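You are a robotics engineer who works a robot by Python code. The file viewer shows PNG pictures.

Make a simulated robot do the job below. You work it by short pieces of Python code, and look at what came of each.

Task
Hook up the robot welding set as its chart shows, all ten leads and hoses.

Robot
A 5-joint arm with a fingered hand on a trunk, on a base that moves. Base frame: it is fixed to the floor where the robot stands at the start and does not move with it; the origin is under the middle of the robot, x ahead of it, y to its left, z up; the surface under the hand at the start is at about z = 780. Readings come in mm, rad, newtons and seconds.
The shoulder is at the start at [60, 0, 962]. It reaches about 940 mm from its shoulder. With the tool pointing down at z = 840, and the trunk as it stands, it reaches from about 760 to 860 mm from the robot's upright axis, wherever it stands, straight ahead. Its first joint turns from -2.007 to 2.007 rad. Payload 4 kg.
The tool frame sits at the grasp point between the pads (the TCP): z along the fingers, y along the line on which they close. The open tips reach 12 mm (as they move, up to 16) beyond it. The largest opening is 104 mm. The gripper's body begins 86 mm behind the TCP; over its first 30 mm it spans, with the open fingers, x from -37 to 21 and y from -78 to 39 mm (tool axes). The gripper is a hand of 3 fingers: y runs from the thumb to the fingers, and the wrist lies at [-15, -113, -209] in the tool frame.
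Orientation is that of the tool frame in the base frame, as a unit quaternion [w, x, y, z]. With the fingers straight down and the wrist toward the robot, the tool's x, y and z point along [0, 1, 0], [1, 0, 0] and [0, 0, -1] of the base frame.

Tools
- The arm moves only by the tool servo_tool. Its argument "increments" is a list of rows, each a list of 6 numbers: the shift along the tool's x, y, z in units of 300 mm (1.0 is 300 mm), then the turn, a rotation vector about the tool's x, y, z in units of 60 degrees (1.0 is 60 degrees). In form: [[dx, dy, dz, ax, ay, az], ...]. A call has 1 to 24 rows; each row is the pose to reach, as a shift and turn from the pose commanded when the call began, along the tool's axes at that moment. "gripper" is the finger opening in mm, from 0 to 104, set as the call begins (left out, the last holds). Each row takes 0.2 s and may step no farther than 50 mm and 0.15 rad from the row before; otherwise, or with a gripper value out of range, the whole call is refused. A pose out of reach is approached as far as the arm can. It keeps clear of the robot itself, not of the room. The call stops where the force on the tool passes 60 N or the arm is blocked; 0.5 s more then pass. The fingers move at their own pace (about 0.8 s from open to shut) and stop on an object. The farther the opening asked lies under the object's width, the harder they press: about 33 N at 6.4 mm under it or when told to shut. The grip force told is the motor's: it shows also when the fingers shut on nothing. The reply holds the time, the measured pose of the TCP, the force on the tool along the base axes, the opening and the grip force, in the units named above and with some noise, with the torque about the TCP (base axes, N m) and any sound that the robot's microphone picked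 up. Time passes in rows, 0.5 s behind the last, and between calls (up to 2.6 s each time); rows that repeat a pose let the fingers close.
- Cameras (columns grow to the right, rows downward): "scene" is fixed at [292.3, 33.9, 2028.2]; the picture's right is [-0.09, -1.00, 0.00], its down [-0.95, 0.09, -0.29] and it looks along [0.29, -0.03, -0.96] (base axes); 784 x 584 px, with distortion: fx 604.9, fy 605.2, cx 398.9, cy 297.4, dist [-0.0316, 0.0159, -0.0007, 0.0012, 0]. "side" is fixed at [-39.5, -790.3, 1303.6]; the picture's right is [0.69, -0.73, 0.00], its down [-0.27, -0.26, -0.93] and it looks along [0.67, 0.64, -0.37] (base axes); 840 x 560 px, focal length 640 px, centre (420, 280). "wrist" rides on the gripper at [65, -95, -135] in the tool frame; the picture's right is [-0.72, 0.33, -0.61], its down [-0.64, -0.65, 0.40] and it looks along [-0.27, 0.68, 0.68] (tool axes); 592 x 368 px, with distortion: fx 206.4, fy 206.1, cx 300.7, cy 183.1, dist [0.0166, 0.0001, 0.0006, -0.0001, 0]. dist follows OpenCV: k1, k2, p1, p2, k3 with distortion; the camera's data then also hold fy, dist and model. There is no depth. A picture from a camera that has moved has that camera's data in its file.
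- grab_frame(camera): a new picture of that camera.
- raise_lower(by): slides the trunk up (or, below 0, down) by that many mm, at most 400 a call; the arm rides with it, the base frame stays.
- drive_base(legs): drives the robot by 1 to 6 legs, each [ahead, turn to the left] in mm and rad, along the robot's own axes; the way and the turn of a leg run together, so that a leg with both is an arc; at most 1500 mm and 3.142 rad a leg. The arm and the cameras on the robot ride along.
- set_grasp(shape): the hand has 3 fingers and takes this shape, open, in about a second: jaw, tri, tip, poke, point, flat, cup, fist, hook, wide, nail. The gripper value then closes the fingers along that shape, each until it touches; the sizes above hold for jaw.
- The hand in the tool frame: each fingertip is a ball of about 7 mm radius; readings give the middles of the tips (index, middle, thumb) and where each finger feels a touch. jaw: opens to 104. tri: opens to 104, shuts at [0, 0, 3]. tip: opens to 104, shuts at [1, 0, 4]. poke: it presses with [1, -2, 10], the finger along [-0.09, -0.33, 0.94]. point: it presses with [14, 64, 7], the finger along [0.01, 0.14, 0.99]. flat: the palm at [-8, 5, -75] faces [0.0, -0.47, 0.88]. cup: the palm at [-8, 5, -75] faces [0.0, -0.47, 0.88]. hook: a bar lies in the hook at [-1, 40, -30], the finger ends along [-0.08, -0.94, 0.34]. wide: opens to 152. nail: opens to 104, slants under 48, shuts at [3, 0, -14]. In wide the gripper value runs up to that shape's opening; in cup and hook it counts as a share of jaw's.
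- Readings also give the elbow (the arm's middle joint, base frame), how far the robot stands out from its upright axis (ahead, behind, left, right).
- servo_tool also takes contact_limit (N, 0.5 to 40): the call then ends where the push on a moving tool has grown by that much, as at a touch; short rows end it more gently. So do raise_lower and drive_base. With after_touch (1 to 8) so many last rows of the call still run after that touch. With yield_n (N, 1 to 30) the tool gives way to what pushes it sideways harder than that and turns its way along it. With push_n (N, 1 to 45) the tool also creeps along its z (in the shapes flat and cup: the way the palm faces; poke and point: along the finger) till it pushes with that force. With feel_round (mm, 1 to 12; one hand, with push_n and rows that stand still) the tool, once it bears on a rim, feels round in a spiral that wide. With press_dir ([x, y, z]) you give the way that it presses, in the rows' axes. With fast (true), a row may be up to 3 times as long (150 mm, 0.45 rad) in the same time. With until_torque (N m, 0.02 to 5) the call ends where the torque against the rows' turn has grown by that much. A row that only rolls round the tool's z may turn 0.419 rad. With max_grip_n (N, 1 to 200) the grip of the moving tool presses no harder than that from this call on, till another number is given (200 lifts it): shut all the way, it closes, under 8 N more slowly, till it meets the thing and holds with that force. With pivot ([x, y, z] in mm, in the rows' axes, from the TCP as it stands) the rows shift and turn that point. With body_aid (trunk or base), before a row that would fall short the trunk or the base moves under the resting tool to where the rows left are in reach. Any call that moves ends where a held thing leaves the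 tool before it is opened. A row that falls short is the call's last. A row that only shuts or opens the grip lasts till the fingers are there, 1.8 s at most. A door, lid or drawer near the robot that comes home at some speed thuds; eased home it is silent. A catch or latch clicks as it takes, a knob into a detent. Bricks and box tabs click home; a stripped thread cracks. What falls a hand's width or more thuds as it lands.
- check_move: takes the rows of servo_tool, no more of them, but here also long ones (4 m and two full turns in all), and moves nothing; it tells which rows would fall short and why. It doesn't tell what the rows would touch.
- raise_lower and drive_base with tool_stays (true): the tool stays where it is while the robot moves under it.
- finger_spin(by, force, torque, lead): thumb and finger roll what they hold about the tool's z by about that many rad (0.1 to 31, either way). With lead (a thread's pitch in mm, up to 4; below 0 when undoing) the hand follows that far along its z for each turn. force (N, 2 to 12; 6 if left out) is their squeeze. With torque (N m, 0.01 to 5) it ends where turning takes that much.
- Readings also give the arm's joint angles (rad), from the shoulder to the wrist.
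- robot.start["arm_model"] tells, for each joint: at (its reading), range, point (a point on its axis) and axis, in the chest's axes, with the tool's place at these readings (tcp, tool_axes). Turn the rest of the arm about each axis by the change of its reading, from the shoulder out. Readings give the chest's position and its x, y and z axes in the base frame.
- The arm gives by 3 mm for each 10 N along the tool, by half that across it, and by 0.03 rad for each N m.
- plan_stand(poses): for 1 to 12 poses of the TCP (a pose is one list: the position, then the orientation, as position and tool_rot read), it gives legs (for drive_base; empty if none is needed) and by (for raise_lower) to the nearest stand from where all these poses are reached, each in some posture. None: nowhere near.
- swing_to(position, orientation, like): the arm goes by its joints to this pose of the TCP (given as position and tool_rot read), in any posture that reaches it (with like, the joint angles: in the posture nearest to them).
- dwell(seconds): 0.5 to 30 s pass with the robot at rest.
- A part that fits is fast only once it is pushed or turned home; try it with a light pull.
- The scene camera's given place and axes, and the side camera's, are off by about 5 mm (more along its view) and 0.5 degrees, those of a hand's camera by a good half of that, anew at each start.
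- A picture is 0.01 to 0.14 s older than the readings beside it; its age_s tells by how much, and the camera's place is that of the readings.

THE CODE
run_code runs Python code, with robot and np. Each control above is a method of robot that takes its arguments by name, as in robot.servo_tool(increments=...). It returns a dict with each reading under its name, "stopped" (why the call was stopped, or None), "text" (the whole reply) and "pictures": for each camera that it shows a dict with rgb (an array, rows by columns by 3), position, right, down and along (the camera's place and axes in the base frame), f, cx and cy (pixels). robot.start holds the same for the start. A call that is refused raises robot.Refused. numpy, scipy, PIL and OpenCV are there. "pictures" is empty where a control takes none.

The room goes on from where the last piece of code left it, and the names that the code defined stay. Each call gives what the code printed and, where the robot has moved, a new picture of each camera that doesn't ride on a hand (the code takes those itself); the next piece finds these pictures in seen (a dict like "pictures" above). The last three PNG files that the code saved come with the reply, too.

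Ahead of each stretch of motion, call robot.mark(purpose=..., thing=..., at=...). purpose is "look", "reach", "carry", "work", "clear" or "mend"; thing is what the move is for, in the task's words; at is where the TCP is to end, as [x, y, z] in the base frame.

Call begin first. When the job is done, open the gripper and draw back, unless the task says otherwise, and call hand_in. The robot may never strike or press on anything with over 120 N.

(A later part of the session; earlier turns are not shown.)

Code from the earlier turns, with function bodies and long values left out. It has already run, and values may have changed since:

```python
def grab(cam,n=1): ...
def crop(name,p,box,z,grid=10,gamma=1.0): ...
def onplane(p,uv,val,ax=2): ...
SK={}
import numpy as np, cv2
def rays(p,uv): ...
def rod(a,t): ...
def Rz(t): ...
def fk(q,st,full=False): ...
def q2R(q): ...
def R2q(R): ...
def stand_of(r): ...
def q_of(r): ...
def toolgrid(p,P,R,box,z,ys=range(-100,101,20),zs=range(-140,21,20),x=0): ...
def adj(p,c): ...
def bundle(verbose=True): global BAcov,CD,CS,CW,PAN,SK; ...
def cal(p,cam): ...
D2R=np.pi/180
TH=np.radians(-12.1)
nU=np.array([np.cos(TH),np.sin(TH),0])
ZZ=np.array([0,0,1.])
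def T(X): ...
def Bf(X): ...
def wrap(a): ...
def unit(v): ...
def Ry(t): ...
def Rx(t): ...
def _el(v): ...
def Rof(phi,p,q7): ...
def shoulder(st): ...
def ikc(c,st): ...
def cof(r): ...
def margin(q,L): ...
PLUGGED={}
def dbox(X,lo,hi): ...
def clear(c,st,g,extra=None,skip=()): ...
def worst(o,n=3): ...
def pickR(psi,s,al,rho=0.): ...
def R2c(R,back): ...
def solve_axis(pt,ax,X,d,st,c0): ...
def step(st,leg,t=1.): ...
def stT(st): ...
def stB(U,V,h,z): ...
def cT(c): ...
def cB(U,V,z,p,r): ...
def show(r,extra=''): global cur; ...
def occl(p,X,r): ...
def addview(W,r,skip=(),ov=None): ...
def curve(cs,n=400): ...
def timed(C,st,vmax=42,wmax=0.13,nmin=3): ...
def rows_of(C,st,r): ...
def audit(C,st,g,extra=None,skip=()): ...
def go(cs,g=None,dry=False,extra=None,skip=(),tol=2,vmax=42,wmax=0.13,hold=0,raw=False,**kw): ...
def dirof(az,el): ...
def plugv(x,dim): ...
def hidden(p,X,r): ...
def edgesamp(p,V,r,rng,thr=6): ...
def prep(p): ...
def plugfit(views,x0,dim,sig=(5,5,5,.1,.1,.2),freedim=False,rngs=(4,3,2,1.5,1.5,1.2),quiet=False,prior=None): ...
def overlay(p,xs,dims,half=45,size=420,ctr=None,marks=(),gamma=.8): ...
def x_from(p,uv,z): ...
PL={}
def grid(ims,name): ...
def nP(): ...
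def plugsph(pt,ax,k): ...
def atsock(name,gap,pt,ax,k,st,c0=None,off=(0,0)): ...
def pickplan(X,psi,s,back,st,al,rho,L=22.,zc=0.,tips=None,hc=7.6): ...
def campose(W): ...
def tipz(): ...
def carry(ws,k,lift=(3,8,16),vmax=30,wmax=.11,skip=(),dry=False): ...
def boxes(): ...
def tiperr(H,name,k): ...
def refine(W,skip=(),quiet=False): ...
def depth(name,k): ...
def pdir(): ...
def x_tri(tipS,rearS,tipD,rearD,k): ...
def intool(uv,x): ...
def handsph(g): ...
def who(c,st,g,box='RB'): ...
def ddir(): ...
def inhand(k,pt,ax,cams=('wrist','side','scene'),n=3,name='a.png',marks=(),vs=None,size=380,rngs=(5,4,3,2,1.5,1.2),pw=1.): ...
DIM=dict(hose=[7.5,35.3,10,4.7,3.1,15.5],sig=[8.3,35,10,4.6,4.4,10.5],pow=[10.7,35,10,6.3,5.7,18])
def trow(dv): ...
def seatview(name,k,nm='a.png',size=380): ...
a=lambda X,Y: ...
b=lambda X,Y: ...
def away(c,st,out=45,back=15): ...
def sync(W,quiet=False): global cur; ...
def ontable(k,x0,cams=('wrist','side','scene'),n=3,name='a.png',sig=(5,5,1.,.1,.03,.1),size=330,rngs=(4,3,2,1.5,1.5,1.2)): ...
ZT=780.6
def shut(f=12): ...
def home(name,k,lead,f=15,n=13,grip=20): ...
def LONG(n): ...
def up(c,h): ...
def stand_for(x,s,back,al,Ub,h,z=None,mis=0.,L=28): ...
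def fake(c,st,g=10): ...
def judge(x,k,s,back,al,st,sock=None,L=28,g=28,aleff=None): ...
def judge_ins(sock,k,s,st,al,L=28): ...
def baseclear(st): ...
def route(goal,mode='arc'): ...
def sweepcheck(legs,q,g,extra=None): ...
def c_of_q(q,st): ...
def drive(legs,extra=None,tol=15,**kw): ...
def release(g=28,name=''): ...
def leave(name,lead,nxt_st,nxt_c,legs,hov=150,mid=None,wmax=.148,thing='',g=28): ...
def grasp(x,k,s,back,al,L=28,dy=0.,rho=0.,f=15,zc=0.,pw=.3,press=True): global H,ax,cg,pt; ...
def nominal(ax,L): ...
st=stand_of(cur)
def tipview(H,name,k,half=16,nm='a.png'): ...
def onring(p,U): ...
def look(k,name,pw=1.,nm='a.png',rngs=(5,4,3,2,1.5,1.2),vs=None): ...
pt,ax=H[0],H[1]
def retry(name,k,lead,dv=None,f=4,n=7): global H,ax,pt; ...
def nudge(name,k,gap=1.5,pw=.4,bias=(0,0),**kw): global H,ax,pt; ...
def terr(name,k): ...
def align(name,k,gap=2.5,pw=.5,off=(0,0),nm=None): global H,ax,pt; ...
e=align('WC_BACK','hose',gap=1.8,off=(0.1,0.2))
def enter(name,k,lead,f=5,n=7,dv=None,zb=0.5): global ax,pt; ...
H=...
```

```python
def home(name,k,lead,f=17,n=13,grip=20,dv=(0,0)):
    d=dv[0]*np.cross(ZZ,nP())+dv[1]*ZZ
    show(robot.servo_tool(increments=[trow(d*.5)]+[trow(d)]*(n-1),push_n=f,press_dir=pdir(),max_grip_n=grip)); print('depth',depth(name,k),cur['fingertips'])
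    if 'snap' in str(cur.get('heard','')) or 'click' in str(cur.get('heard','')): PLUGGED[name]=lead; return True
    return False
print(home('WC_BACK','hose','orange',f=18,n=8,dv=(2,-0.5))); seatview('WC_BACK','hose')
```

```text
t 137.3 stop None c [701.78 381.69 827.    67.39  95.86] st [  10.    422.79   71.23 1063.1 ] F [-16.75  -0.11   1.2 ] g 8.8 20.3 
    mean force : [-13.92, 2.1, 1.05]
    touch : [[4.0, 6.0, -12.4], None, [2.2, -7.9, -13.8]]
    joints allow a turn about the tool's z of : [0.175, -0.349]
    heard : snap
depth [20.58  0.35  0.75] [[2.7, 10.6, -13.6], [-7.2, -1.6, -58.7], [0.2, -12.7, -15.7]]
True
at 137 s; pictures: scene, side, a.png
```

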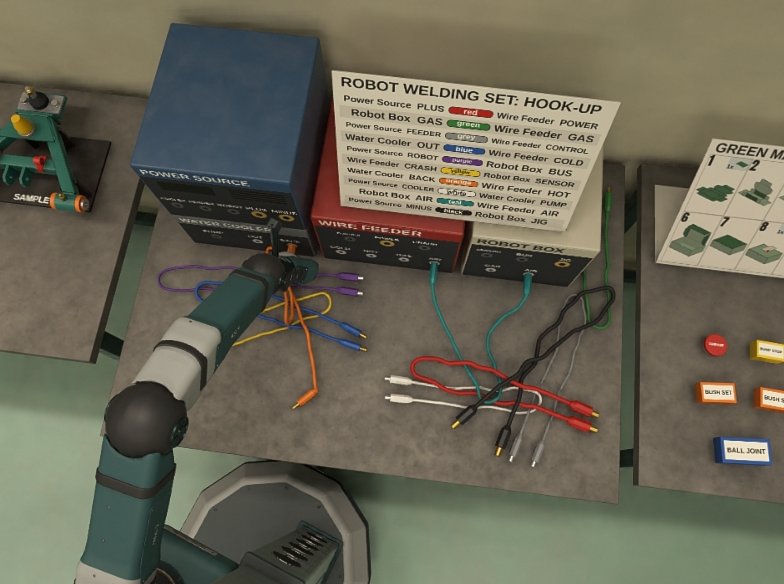

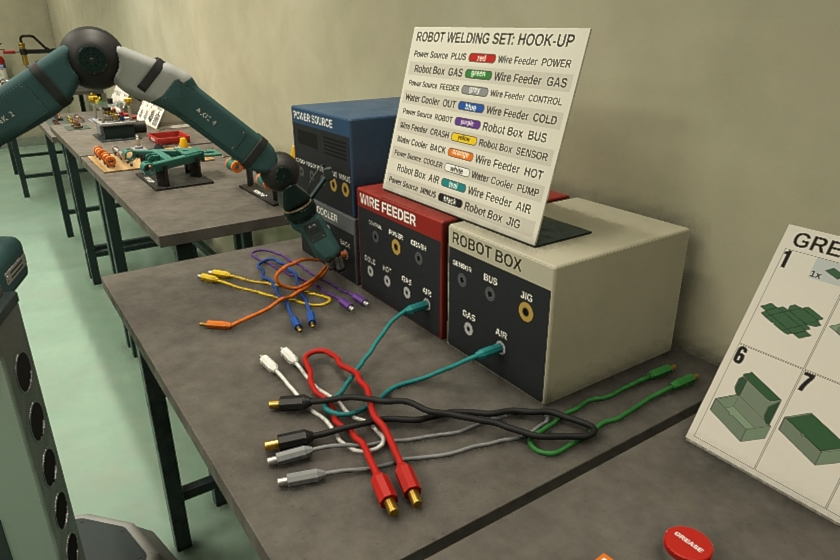

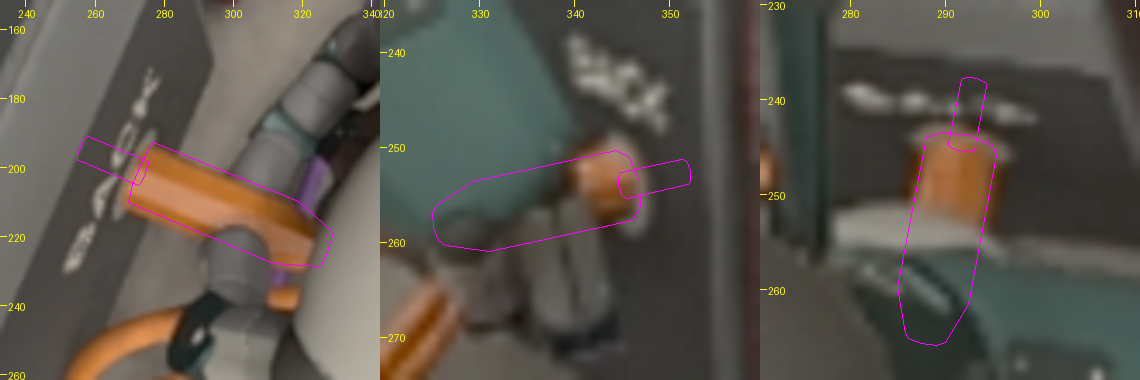

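```python
S=grab('scene',4); D=grab('side',4); Sc=cal(S,'scene'); Dc=cal(D,'side')
for n in('blue1','blue2'): PL[n]=plugfit([(Dc,cur),(Sc,cur)],PL[n],DIM['hose'],sig=(3,3,.7,.08,.02,.1),rngs=(2,1.5,1.2))
def shifted(x,s,d,dpsi):
    """plug x slid by d toward the thumb"""
    y=s*np.cross(dirof(x[3],0),ZZ); o=x.copy(); o[:3]-=y*d; o[3]+=dpsi*D2R; return o
xs=shifted(PL['blue2'],-1,30,-6)
for al in(20,25):
  for Ub,h in((-10,50),):
    g_=stand_for(xs,-1,False,al,Ub,h); judge(xs,'hose',-1,False,al,g_,'WC_OUT',L=25); judge(PL['blue1'],'hose',-1,False,al,g_,L=25); print(baseclear(g_))
print(T(onplane(Dc,(95,283),0)),T(onplane(Dc,(100,283),0)),T(onplane(Sc,(95,362),781)),T(onplane(Sc,(143,98),781)))
```

```text
fit face [560.68 209.58 789.31] az -110.3 el -3.2 roll -8 n [44, 62] med 0.25 sd [0.2  0.23 0.31] [0.29 0.64] 
  fit face [530.84 205.25 789.33] az -101.5 el -1.9 roll -4 n [45, 63] med 0.32 sd [0.18 0.24 0.28] [0.29 0.54] 
st [ -10.    623.65   50.   1063.1 ] pick mis -0.2 phi -42 reach 531 marg 0.35 [('WC_BACK', 146.2), ('WF', 157.7)] q7 -31
   ins WC_OUT phi -15 roll 43 reach 653 marg 0.39 [('PS', 5.5), ('table', 34.3), ('WC_BACK', 41.0)] {'side': 5, 'scene': 4}
st [ -10.    623.65   50.   1063.1 ] pick mis 5.7 phi -39 reach 577 marg 0.40 [('WF', 97.5), ('WC_BACK', 110.3)] q7 -31
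341.44244299929414
st [ -10.   709.2   50.  1063.1] pick mis -0.2 phi -47 reach 583 marg 0.26 [('WC_BACK', 140.7), ('WF', 157.0)] q7 -38
   ins WC_OUT phi -22 roll 48 reach 661 marg 0.31 [('PS', 7.1), ('table', 32.1), ('WC_BACK', 43.6)] {'side': 5, 'scene': 4}
st [ -10.   709.2   50.  1063.1] pick mis 5.8 phi -44 reach 627 marg 0.32 [('WF', 96.9), ('WC_BACK', 104.2)] q7 -38
340.1244789546402
[ 482.5  2849.31    0.  ] [ 504.74 2833.61    0.  ] [431.69 759.98 781.  ] [1080.77  817.18  781.  ]
at 137 s; pictures: none, as the robot has not moved
```

```python
goal=stand_for(xs,-1,False,22,-12,57); x=PL['blue2']; cg=judge(x,'hose',-1,False,22,goal,L=22); legs=route(goal,'turn')
sweepcheck(legs,ikc(up(cg,140),goal)[0],28)
leave('WC_BACK','orange',goal,cg,legs,hov=140,thing='blue hose, first plug')
drive(route(goal,'turn'))
st=stand_of(cur); cg=judge(x,'hose',-1,False,22,st,L=22)
go([up(cg,26)]); print(cur['fingertips'])
x=ontable('hose',x,rngs=(3,2,1.5,1.2))
crop('b.png',grab('scene',3),(150,220,390,420),4,10,.8)
```

```text
st [ -12.    660.64   57.   1063.1 ] pick mis -5.2 phi -43 reach 586 marg 0.21 [('WF', 131.2), ('WC_BACK', 132.3)] q7 -34
drive [[0.0, 0.42], [238.87, 0.0], [0.0, -0.67]] -> [ -12.    660.64   57.   1063.1 ] legs clear 340 maxU 10 [('PS', -31.1), ('WF', -19.9), ('chart', 25.8)] tcp [[711.0, 415.0, 917.0], [689.0, 653.0, 917.0], [533.0, 220.0, 917.0]]
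t 138.2 stop None c [700.36 382.1  828.2   67.2   95.58] st [  12.3   423.49   71.23 1063.1 ] F [0.2  0.04 1.2 ] g 29.2 0.1 
    touch : [None, [-10.4, 1.3, -27.6], None]
    joints allow a turn about the tool's z of : [0.175, -0.349]
rows 19 clear [('WF', 19.0), ('PS', 20.8), ('table', 44.9), ('tips', 52.0)] margin 0.21
t 142.4 stop None c [650.84 131.76 917.5   47.58 -34.1 ] st [  12.2   423.47   71.23 1063.1 ] F [ 0.63 -0.07  0.3 ] g 28.6 0.1 
    joints allow a turn about the tool's z of : [0.0, 0.0]
   err [ 1.53  1.39  0.97 -0.19 -0.23]
drive [[0.0, 0.43], [238.41, 0.0], [0.0, -0.68]] -> [ -12.    660.64   57.   1063.1 ] legs clear 340 maxU 12 [('PS', -34.4), ('WF', -22.6), ('chart', 23.1)] tcp [[714.0, 424.0, 917.0], [690.0, 661.0, 917.0], [535.0, 221.0, 917.0]]
Traceback (most recent call last):
  File "code78", line 5, in <module>
    drive(route(goal,'turn'))
    ~~~~~^^^^^^^^^^^^^^^^^^^^
AssertionError: unsafe drive
at 142 s; pictures: scene, side
```

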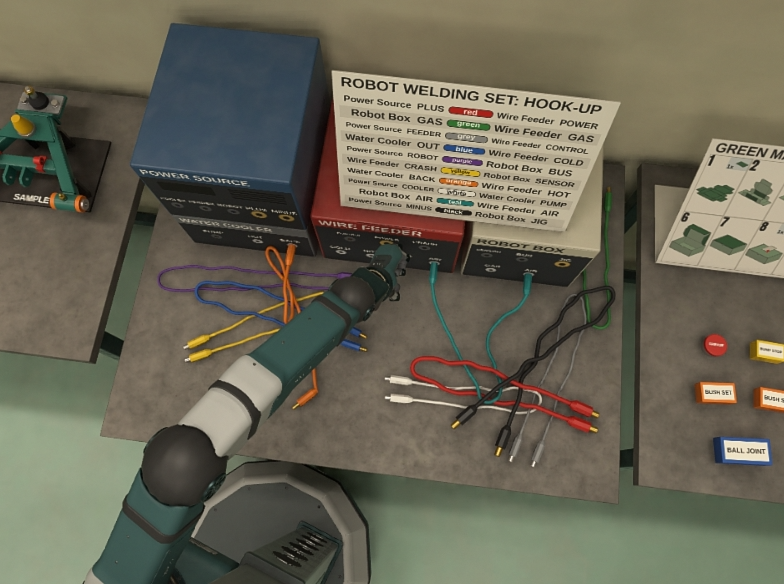

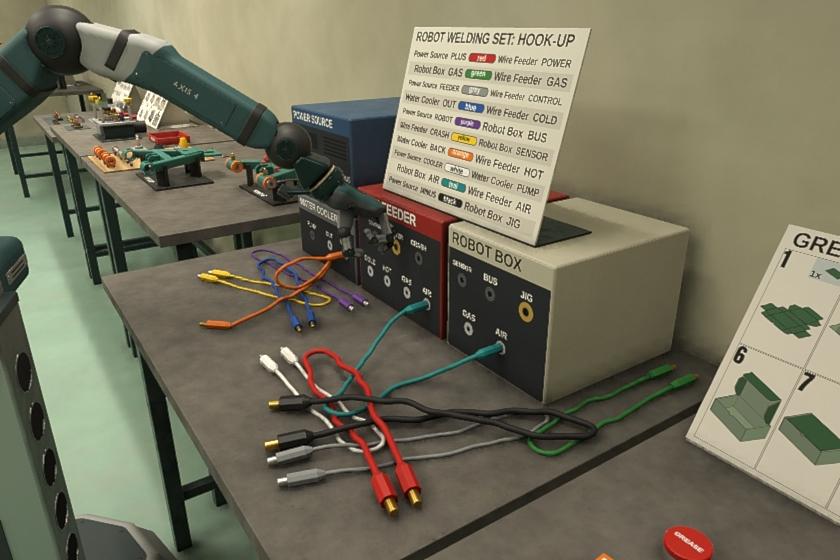

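```python
import io, contextlib
def predrive(goal,cg,legs,hov=140,extra=None,need=35):
    Sh=shoulder(goal); rad=unit(np.r_[cg[:2]-Sh[:2],0])
    for back in range(0,260,25):
        q=ikc(up(cg,hov)-np.r_[rad*back,0,0],goal)[0]
        with contextlib.redirect_stdout(io.StringIO()): m=sweepcheck(legs,q,28,extra)[0]
        if m>need and margin(q,600)>0.05: break
    else: raise AssertionError('no safe carry pose')
    sweepcheck(legs,q,28,extra); return c_of_q(q,stand_of(cur))
def leave(name,lead,goal,nxt_c,legs,hov=140,mid=None,wmax=.148,thing='',g=28):
    c1=predrive(goal,nxt_c,legs,hov) if legs else up(nxt_c,hov)
    c0=cof(cur); st=stand_of(cur); w1=away(c0,st,55,20); w2=w1+np.r_[-nU*70+ZZ*50,0,0] if mid is None else mid
    w,m=audit(timed(curve([c0,away(c0,st,25,5),w1,w2,c1]),st),st,g,skip=(name,)); assert min(w.values())>0 and m>0,(worst(w),m)
    release(g,'%s plug in %s'%(lead,LONG(name))); c0=cof(cur); st=stand_of(cur)
    robot.mark(purpose='reach',thing=thing,at=nxt_c[:3].tolist())
    return go([away(c0,st,25,5),away(c0,st,55,20),w2,c1],skip=(name,),wmax=wmax,tol=0)
legs=route(goal,'turn'); c1=predrive(goal,cg,legs); go([c1]); drive(route(goal,'turn'))
st=stand_of(cur); cg=judge(x,'hose',-1,False,22,st,L=22)
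go([up(cg,90),up(cg,26)]); print(cur['fingertips'])
x=ontable('hose',x,rngs=(3,2,1.5,1.2))
crop('b.png',grab('scene',3),(150,220,390,420),4,10,.8)
```

```text
drive [[0.0, 0.43], [238.41, 0.0], [0.0, -0.68]] -> [ -12.    660.64   57.   1063.1 ] legs clear 340 maxU 12 [('PS', 41.1), ('WF', 50.4), ('WC_BACK', 72.9)] tcp [[639.0, 429.0, 917.0], [614.0, 666.0, 917.0], [479.0, 272.0, 917.0]]
rows 4 clear [('WF', 31.2), ('chart', 72.4), ('WF_AIR', 104.9), ('RB', 126.7)] margin 0.21
t 143.7 stop None c [583.79 165.45 918.6   47.65 -34.12] st [  12.32  423.39   71.23 1063.1 ] F [-0.28  0.35 -0.5 ] g 28.6 0.0 
    joints allow a turn about the tool's z of : [0.0, 0.0]
   err [-0.16 -1.86  2.07 -0.12 -0.25]
drive [[0.0, 0.43], [238.5, 0.0], [0.0, -0.68]] -> [ -12.    660.64   57.   1063.1 ] legs clear 340 maxU 12 [('PS', 40.4), ('WF', 49.7), ('WC_BACK', 74.9)] tcp [[639.0, 427.0, 919.0], [615.0, 664.0, 919.0], [479.0, 270.0, 919.0]]
t 148.5 stop None c [479.59 272.69 917.5   47.66 -33.85] st [ -10.47  660.89   56.68 1060.8 ] F [ 0.03 -0.61 -1.7 ] g 28.6 0.0 
st [ -10.47  660.89   56.68 1060.8 ] pick mis -5.3 phi -43 reach 585 marg 0.21 [('WF', 131.2), ('WC_BACK', 132.3)] q7 -34
rows 6 clear [('tips', 27.8), ('table', 28.6), ('WF', 131.0), ('WC_BACK', 137.2)] margin 0.21
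t 150.1 stop None c [534.42 218.27 802.3   47.66 -34.  ] st [ -10.43  660.69   56.68 1060.8 ] F [-0.5  -0.52  0.4 ] g 28.6 0.0 
    joints allow a turn about the tool's z of : [0.0, 0.0]
   err [ 1.   -1.68 -0.24 -0.11 -0.12]
[[2.1, 22.5, -14.4], [-8.7, -3.2, -46.8], [1.8, -20.1, -14.8]]
  fit face [531.15 207.07 790.14] az -103.3 el 0.8 roll 12 n [88, 42, 42] med 0.51 sd [0.18 0.2  0.25] [0.4  0.59] 
  sync [ 1.3   1.89 -0.08]
at 150 s; pictures: scene, side, a.png, b.png
```

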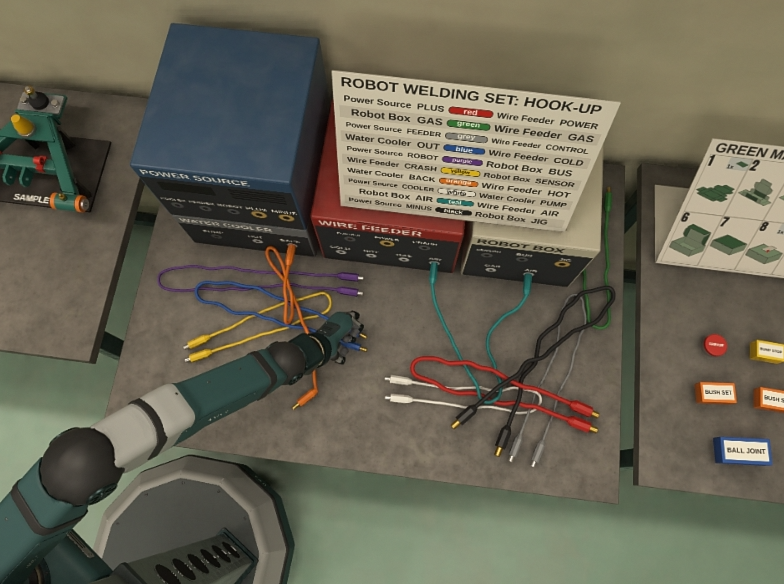

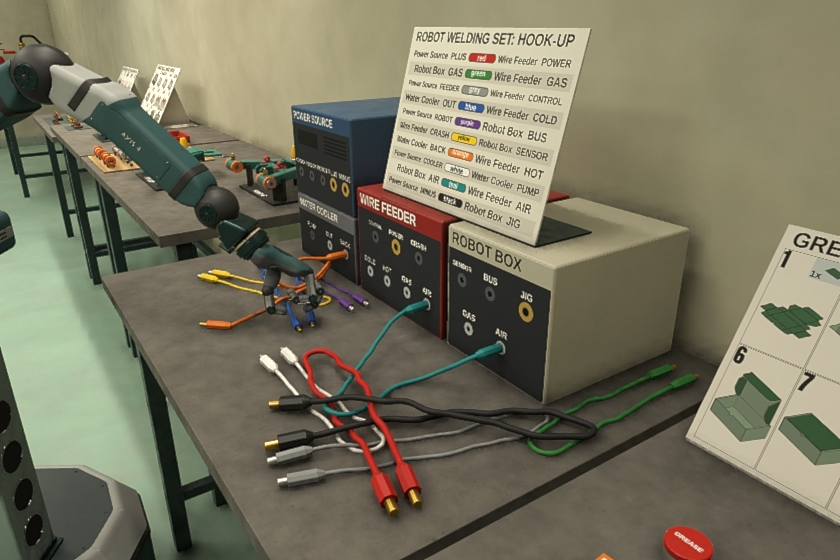

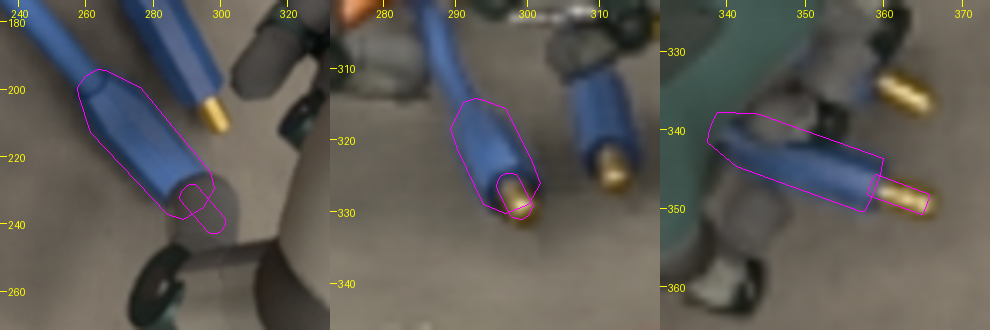

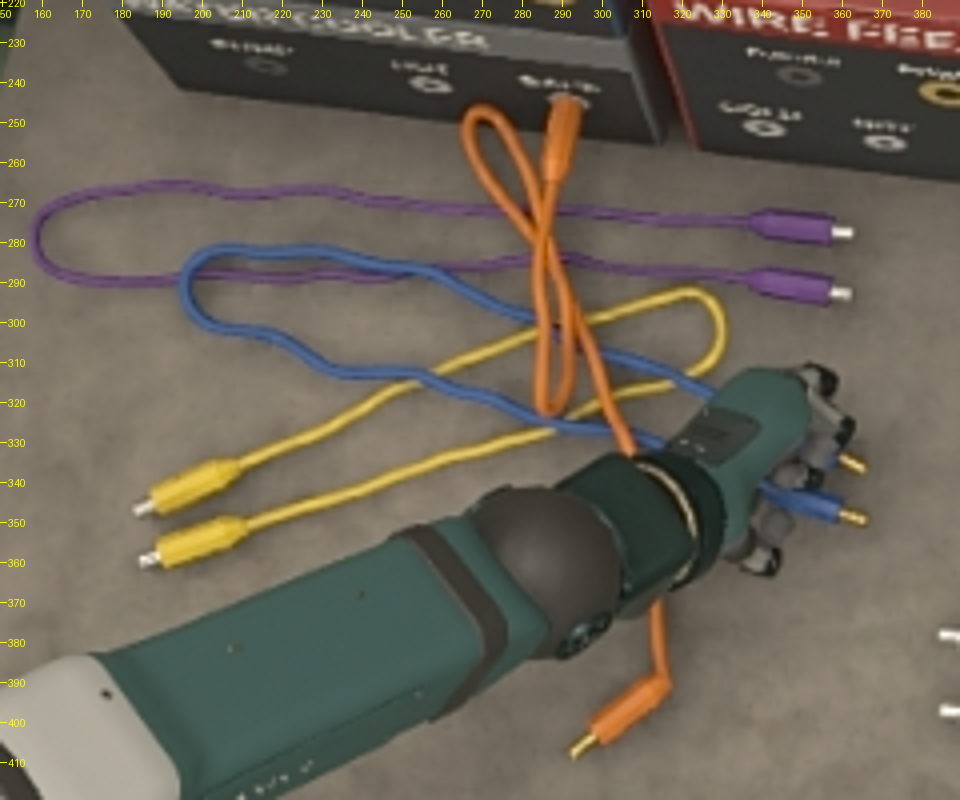

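```python
def part(x,k,s,back,al,D,shift=32,L=24,thing=''):
    """index tip between the twin plugs, then slide plug x toward the thumb"""
    global cg
    st=stand_of(cur); a=DIM[k][0]
    cg=pickplan(np.r_[x[:2],ZT+a],x[3],s,back,st,al*D2R,0,L=L,hc=8.8)[0]; yh=s*np.cross(dirof(x[3],0),ZZ)
    yi=cur['fingertips'][0][1]; y0=max(min(D/2,yi),a+7.)-yi
    robot.mark(purpose='work',thing=thing,at=(cg[:3]+yh*(y0-shift)).tolist())
    top=2*a; h=cof(cur)[2]-cg[2]; at=lambda y,z:cg+np.r_[yh*y+ZZ*z,0,0]
    go([at(y0,(h+top)/2),at(y0,top+0.5)],raw=True)
    show(robot.servo_tool(increments=[[0]*6]*6,push_n=2,press_dir=ddir())); print(tipz())
    c=cof(cur); z=c[2]-cg[2]
    go([c+np.r_[-yh*v+ZZ*w,0,0] for v,w in((0,.8),(3,.8),(8,.4),(14,-.3),(shift*.65,-1),(shift*.87,-2),(shift,-3),(shift-2,-4))],raw=True); print(tipz())
    o=x.copy(); o[:3]+=yh*(y0+yi-shift-a-4.5); o[4:]=0; return o
x0=part(x,'hose',-1,False,22,29.5,shift=33,thing='slide the blue plug clear of its twin')
x=ontable('hose',x0,sig=(5,5,1,.15,.03,.4),rngs=(5,4,3,2,1.5,1.2))
```

```text
rows 2 clear [('tips', 17.3), ('table', 18.1), ('WC_BACK', 134.5), ('WF', 137.1)] margin 0.21
t 151.0 stop None c [526.9  224.74 793.2   47.75 -33.9 ] st [ -10.54  660.77   56.68 1060.8 ] F [ 0.42  0.91 -0.5 ] g 28.6 0.0 
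    joints allow a turn about the tool's z of : [0.0, 0.0]
   err [-0.44 -0.61  1.16 -0.02 -0.02]
t 152.5 stop None c [526.88 224.33 788.6   47.75 -33.93] st [ -10.45  660.79   56.68 1060.8 ] F [-0.15  0.68 -0.1 ] g 28.6 0.0 
    mean force : [-0.16, 0.16, -0.25]
    joints allow a turn about the tool's z of : [0.0, 0.0]
[20.55 21.04]
rows 8 clear [('tips', 9.9), ('table', 10.7), ('WC_BACK', 135.0), ('WF', 137.5)] margin 0.18
t 154.5 stop None c [494.01 232.62 785.3   47.61 -33.76] st [ -10.43  660.69   56.68 1060.8 ] F [-0.2  -0.04  0.  ] g 27.2 0.0 
    joints allow a turn about the tool's z of : [0.0, 0.0]
   err [-2.7   1.18  0.7  -0.14  0.16]
[17.23 17.68]
  fit face [495.77 218.95 788.93] az -117.5 el 0.3 roll 8 n [122, 37, 35] med 0.34 sd [0.09 0.14 0.1 ] [0.29 0.26] 
  sync [ 2.45  1.12 -1.47]
at 154 s; pictures: scene, side, a.png
```

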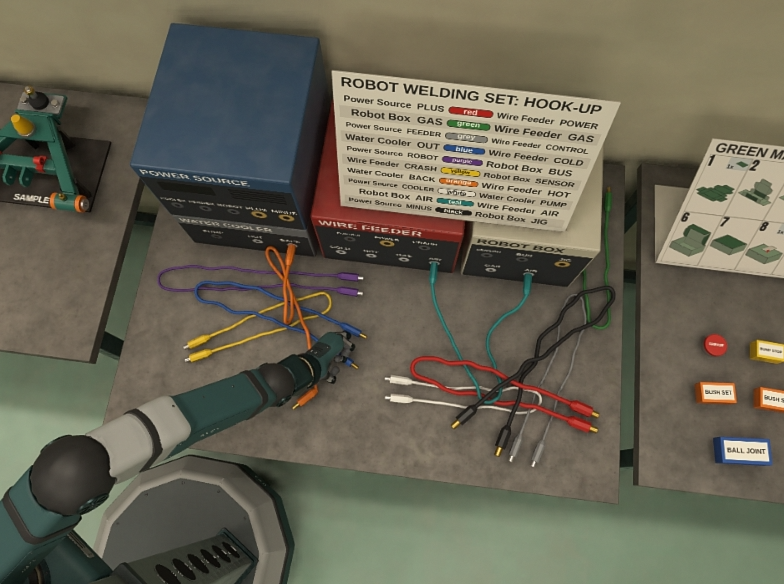

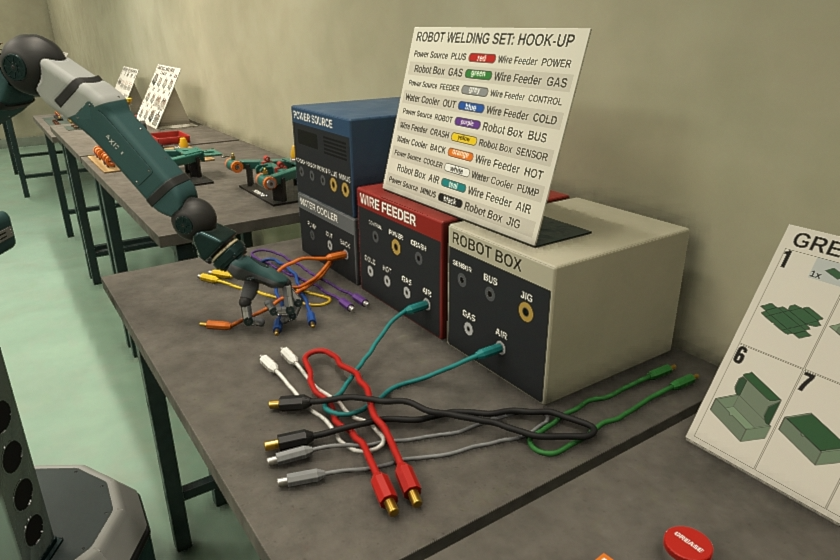

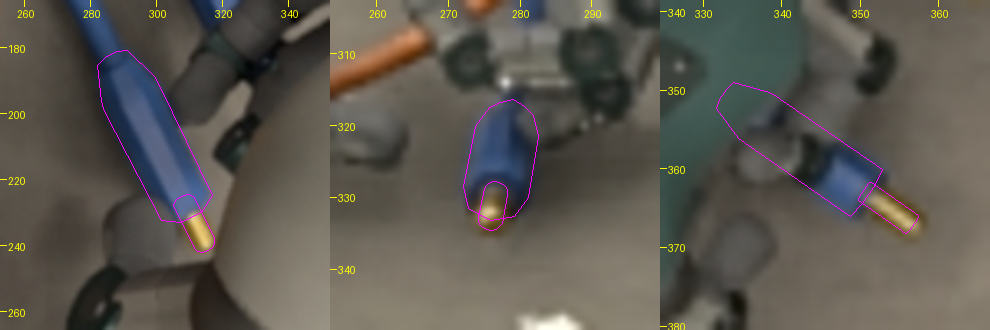

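```python
import inspect
names=['grasp','part','carry','look','align','nudge','retry','enter','home','release','leave','judge','judge_ins','stand_for','ontable','atsock','pickplan','go','drive','shut','predrive','route']
print(cur['gripper_width'],cur['fingertips'],tipz(), cT(cof(cur)), stT(stand_of(cur)))
print(x, T(x[:3]))
Sc=grab('scene',6); Dc=grab('side',6); Wc=grab('wrist',4)
from PIL import Image
Image.fromarray(Sc['rgb']).resize((1568,1168),Image.LANCZOS).save('s.png')
Image.fromarray(Dc['rgb']).resize((1680,1120),Image.LANCZOS).save('d.png')
Image.fromarray(Wc['rgb']).resize((1184,736),Image.LANCZOS).save('w.png')
st=stand_of(cur)
for al in (15,18,22,26,30):
    r=judge(x,'hose',-1,False,al,st,sock='WC_OUT',L=25)
print(list(SK.keys()))
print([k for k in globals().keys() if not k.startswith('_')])
```

```text
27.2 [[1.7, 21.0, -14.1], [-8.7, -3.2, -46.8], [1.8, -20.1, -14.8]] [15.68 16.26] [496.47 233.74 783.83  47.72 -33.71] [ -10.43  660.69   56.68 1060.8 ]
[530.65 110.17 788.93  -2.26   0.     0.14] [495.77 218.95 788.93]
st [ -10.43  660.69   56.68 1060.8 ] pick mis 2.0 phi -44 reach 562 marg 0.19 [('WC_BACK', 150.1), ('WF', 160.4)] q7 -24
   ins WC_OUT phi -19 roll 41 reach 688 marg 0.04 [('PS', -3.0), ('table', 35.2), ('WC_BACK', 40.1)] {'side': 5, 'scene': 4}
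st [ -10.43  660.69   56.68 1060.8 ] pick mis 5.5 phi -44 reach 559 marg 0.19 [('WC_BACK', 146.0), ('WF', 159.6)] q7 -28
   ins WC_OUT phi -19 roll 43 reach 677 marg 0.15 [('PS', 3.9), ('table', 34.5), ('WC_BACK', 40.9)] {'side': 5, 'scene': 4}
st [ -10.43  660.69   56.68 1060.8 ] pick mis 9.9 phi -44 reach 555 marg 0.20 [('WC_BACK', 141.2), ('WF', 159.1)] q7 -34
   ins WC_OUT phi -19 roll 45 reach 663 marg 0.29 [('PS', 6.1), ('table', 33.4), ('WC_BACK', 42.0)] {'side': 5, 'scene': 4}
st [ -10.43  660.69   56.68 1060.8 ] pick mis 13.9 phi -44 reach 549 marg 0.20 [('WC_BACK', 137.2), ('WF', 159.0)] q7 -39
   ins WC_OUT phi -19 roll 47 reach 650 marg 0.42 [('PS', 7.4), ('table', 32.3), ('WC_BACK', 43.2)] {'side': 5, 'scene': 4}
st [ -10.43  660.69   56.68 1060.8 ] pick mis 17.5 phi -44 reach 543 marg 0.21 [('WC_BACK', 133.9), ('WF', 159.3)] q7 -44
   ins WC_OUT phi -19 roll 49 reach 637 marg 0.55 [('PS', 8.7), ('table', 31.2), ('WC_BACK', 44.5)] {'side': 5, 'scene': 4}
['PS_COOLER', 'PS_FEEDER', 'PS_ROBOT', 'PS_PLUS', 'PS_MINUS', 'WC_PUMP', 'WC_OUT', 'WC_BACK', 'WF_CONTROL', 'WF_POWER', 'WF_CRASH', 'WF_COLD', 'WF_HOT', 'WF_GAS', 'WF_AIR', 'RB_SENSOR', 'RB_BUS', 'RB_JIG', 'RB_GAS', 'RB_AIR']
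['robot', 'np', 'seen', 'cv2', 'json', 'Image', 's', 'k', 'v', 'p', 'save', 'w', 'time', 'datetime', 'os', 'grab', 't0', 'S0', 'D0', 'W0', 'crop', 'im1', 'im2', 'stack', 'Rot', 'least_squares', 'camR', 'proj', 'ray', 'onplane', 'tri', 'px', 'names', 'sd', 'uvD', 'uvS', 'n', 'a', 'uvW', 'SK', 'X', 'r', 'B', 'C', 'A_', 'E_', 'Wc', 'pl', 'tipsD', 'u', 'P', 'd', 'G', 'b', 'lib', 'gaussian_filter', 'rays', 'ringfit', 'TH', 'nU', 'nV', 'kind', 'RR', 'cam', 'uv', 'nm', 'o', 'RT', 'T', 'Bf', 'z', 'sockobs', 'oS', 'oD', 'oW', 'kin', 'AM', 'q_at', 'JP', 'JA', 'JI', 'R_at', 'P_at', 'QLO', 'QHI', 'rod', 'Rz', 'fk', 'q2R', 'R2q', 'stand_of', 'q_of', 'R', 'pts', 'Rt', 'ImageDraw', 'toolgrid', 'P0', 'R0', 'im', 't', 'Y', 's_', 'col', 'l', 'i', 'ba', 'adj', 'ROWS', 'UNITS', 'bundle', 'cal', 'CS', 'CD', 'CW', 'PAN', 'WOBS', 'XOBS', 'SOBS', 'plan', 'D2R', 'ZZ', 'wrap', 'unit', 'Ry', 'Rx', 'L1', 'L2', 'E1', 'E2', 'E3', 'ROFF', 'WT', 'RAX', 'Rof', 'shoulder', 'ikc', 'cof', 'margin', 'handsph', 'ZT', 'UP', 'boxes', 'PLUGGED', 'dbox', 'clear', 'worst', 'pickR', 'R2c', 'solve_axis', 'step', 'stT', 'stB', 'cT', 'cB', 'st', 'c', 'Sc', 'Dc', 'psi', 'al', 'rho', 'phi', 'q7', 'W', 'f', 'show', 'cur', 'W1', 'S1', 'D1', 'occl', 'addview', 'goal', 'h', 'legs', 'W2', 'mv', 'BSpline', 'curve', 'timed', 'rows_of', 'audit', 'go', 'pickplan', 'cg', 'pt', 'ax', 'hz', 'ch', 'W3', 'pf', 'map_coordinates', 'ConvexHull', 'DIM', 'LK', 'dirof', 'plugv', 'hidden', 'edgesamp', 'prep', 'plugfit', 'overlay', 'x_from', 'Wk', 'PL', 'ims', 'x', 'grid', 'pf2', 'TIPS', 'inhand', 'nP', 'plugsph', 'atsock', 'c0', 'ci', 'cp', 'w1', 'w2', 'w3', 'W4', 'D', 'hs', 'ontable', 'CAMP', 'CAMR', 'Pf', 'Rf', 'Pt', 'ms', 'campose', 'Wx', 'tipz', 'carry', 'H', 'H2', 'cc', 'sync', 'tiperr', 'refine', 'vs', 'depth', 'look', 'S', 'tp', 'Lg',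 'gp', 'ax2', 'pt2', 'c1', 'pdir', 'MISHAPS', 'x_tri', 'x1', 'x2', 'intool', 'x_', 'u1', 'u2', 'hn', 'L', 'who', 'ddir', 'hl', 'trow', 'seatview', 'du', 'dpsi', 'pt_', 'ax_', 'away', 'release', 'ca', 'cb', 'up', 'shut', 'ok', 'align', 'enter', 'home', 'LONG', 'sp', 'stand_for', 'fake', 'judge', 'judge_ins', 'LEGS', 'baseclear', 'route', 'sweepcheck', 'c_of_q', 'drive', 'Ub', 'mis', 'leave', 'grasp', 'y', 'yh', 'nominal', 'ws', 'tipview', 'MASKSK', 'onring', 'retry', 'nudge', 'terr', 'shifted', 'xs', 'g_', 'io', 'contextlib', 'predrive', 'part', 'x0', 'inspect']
at 154 s; pictures: s.png, d.png, w.png
```

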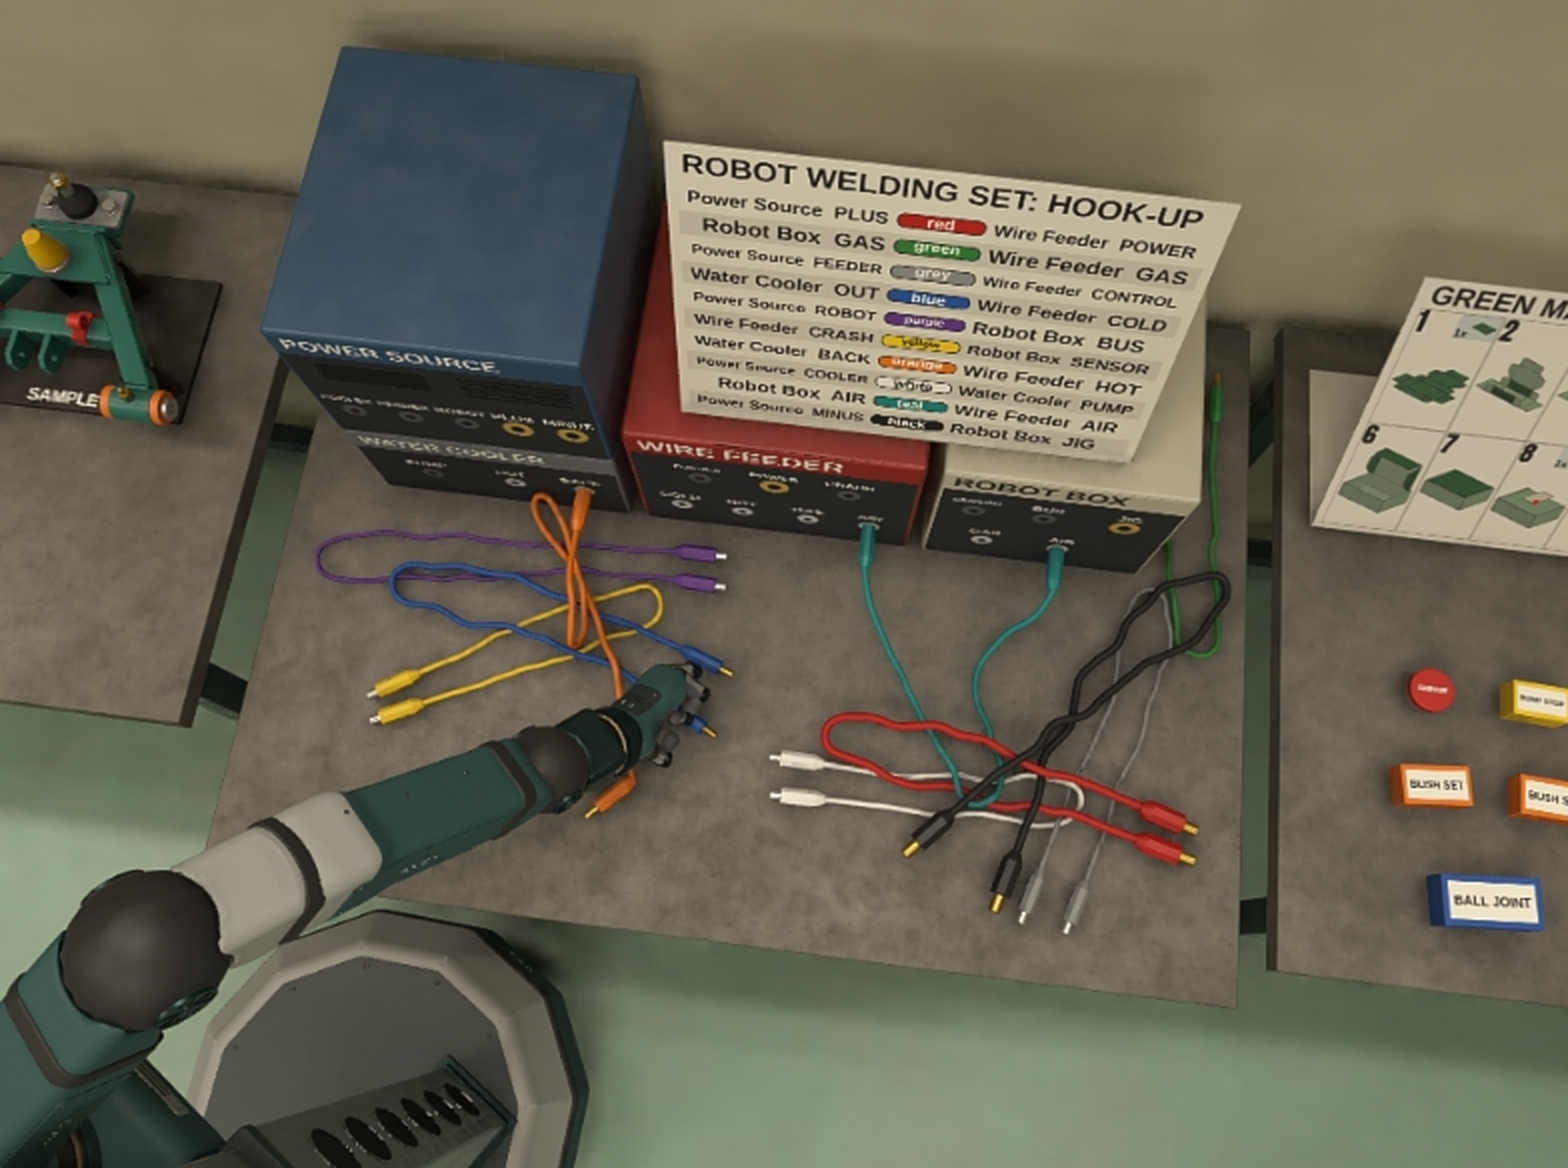

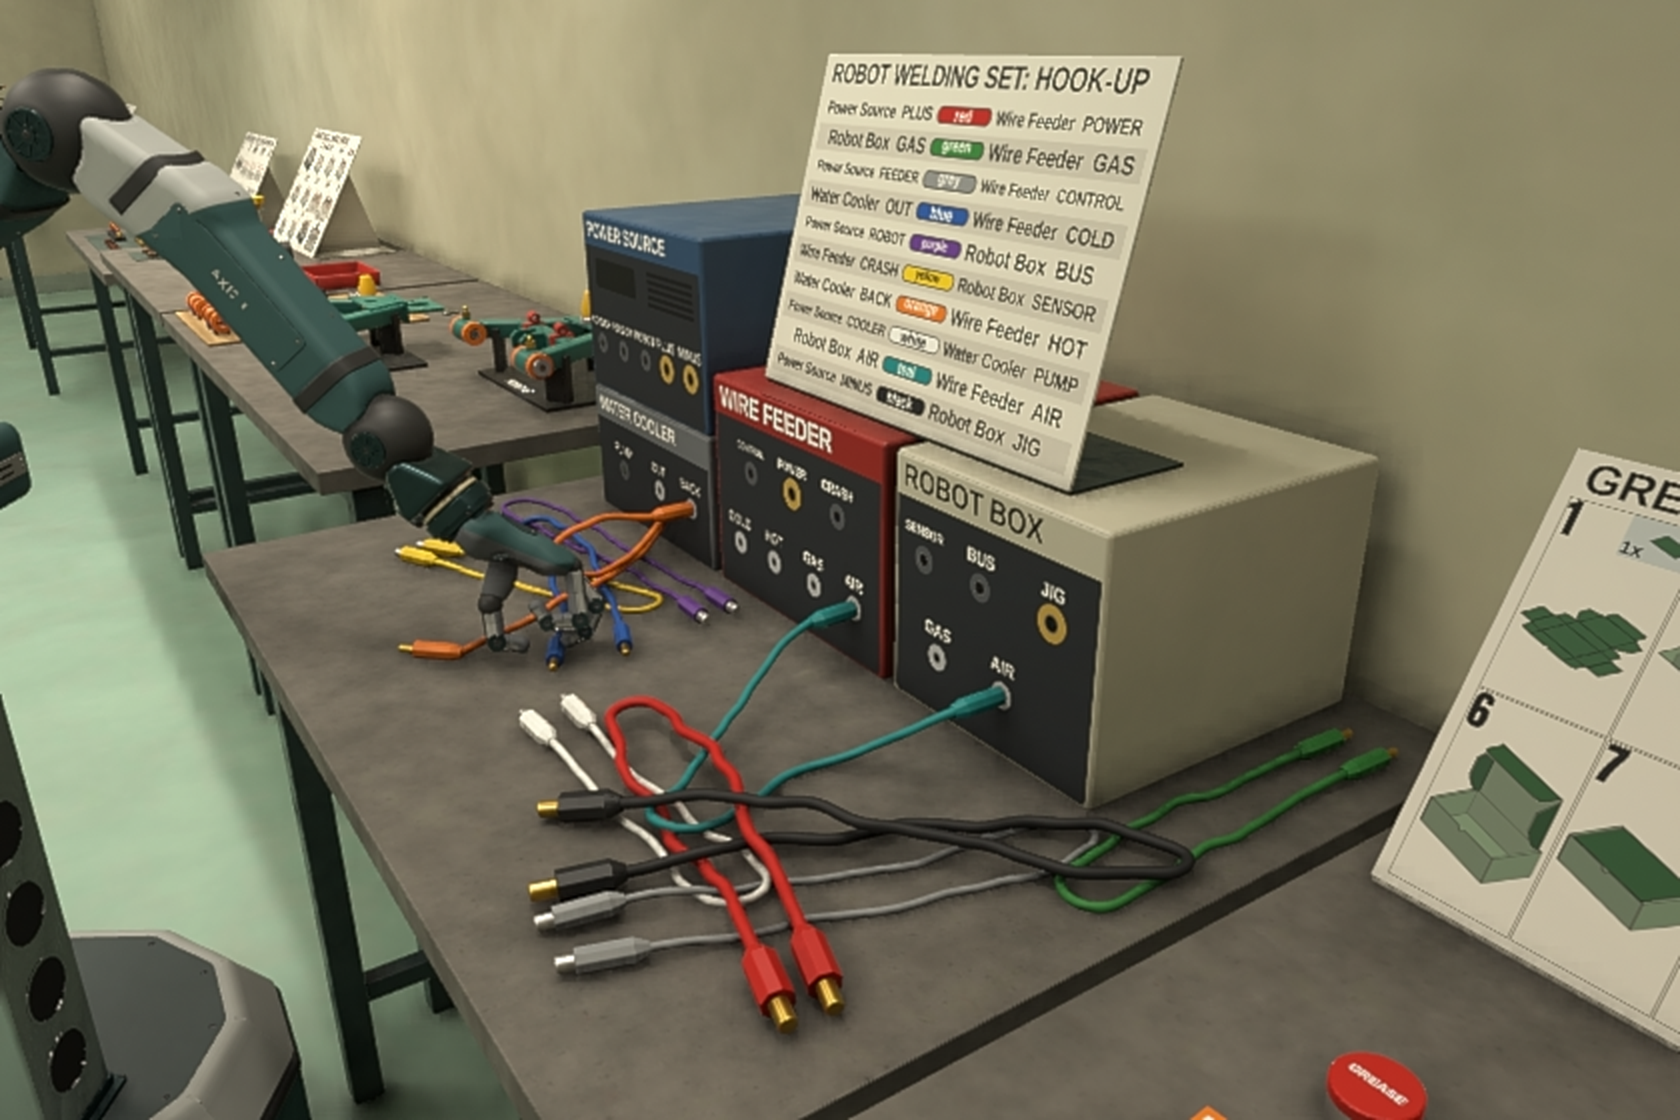

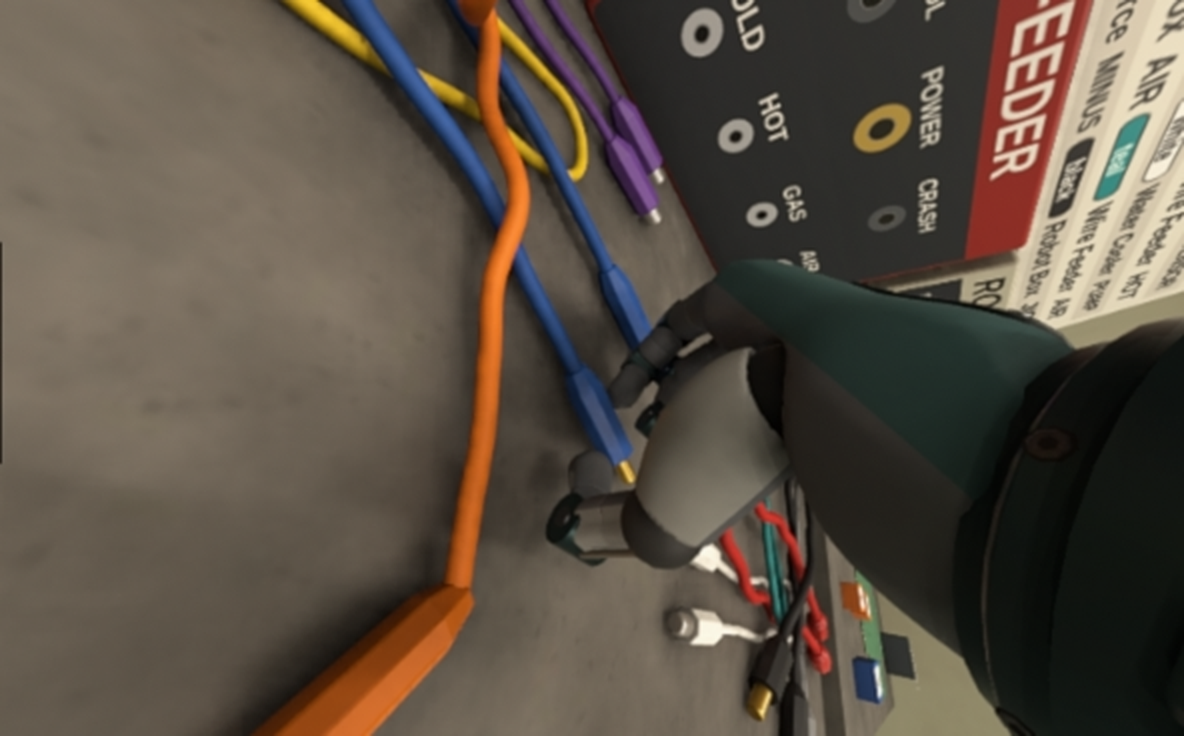

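```python
x=ontable('hose',x,name=None); print(T(x[:3]),np.degrees(x[3:]-[TH,0,0]))
robot.mark(purpose='reach',thing='blue hose plug',at=(x[:3]+[0,0,0]).tolist())
ok=grasp(x,'hose',-1,False,20,L=25,dy=-2); print(ok,pt,ax)
```

```text
fit face [495.8  218.96 788.84] az -117.5 el 0.2 roll 7 n [105, 37, 38] med 0.31 sd [0.11 0.14 0.12] [0.32 0.3 ] 
  sync [0. 0. 0.]
[495.8  218.96 788.84] [-117.5     0.19    7.01]
mis 7.8
rows 2 clear [('tips', 4.3), ('table', 5.2), ('WC_BACK', 144.7), ('WF', 161.4)] margin 0.19
t 155.2 stop None c [503.57 234.77 780.5   48.83 -31.44] st [ -10.45  660.79   56.68 1060.8 ] F [-0.24  0.15 -0.8 ] g 27.2 0.1 
    joints allow a turn about the tool's z of : [0.0, 0.0]
   err [ 0.12 -0.71  1.7   0.2  -0.28]
t 156.2 stop None c [503.58 234.26 776.3   48.67 -31.24] st [ -10.54  660.77   56.68 1060.9 ] F [-0.07 -0.63  1.3 ] g 27.2 0.1 
    mean force : [0.1, 0.07, 0.26]
    touch : [[6.4, 16.6, -5.9], None, None]
    joints allow a turn about the tool's z of : [0.0, 0.0]
tips at [8.32 9.01]
t 157.7 stop None c [503.38 234.73 775.8   48.81 -31.36] st [ -10.56  660.87   56.68 1060.8 ] F [-0.38  0.33  0.8 ] g 11.2 6.9 
    mean force : [0.33, -0.41, 1.31]
    touch : [[3.9, 7.1, -13.4], None, [1.9, -8.1, -16.4]]
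    joints allow a turn about the tool's z of : [0.0, 0.0]
[[3.6, 11.8, -13.7], [-7.6, -3.5, -51.7], [2.8, -13.7, -15.7]] [6.79 9.04]
  fit face [493.59 219.83 788.7 ] az -115.8 el -0.8 roll 4 n [64, 32, 39] med 0.50 sd [0.15 0.17 0.2 ] [0.36 0.42] 
  in hand [-22.41  -4.81  -6.57] [-0.929, -0.105, 0.354] offset y,out [-1.14 -1.43] L 27.1
True [-22.41  -4.81  -6.57] [-0.93 -0.11  0.35]
at 158 s; pictures: scene, side, a.png
```

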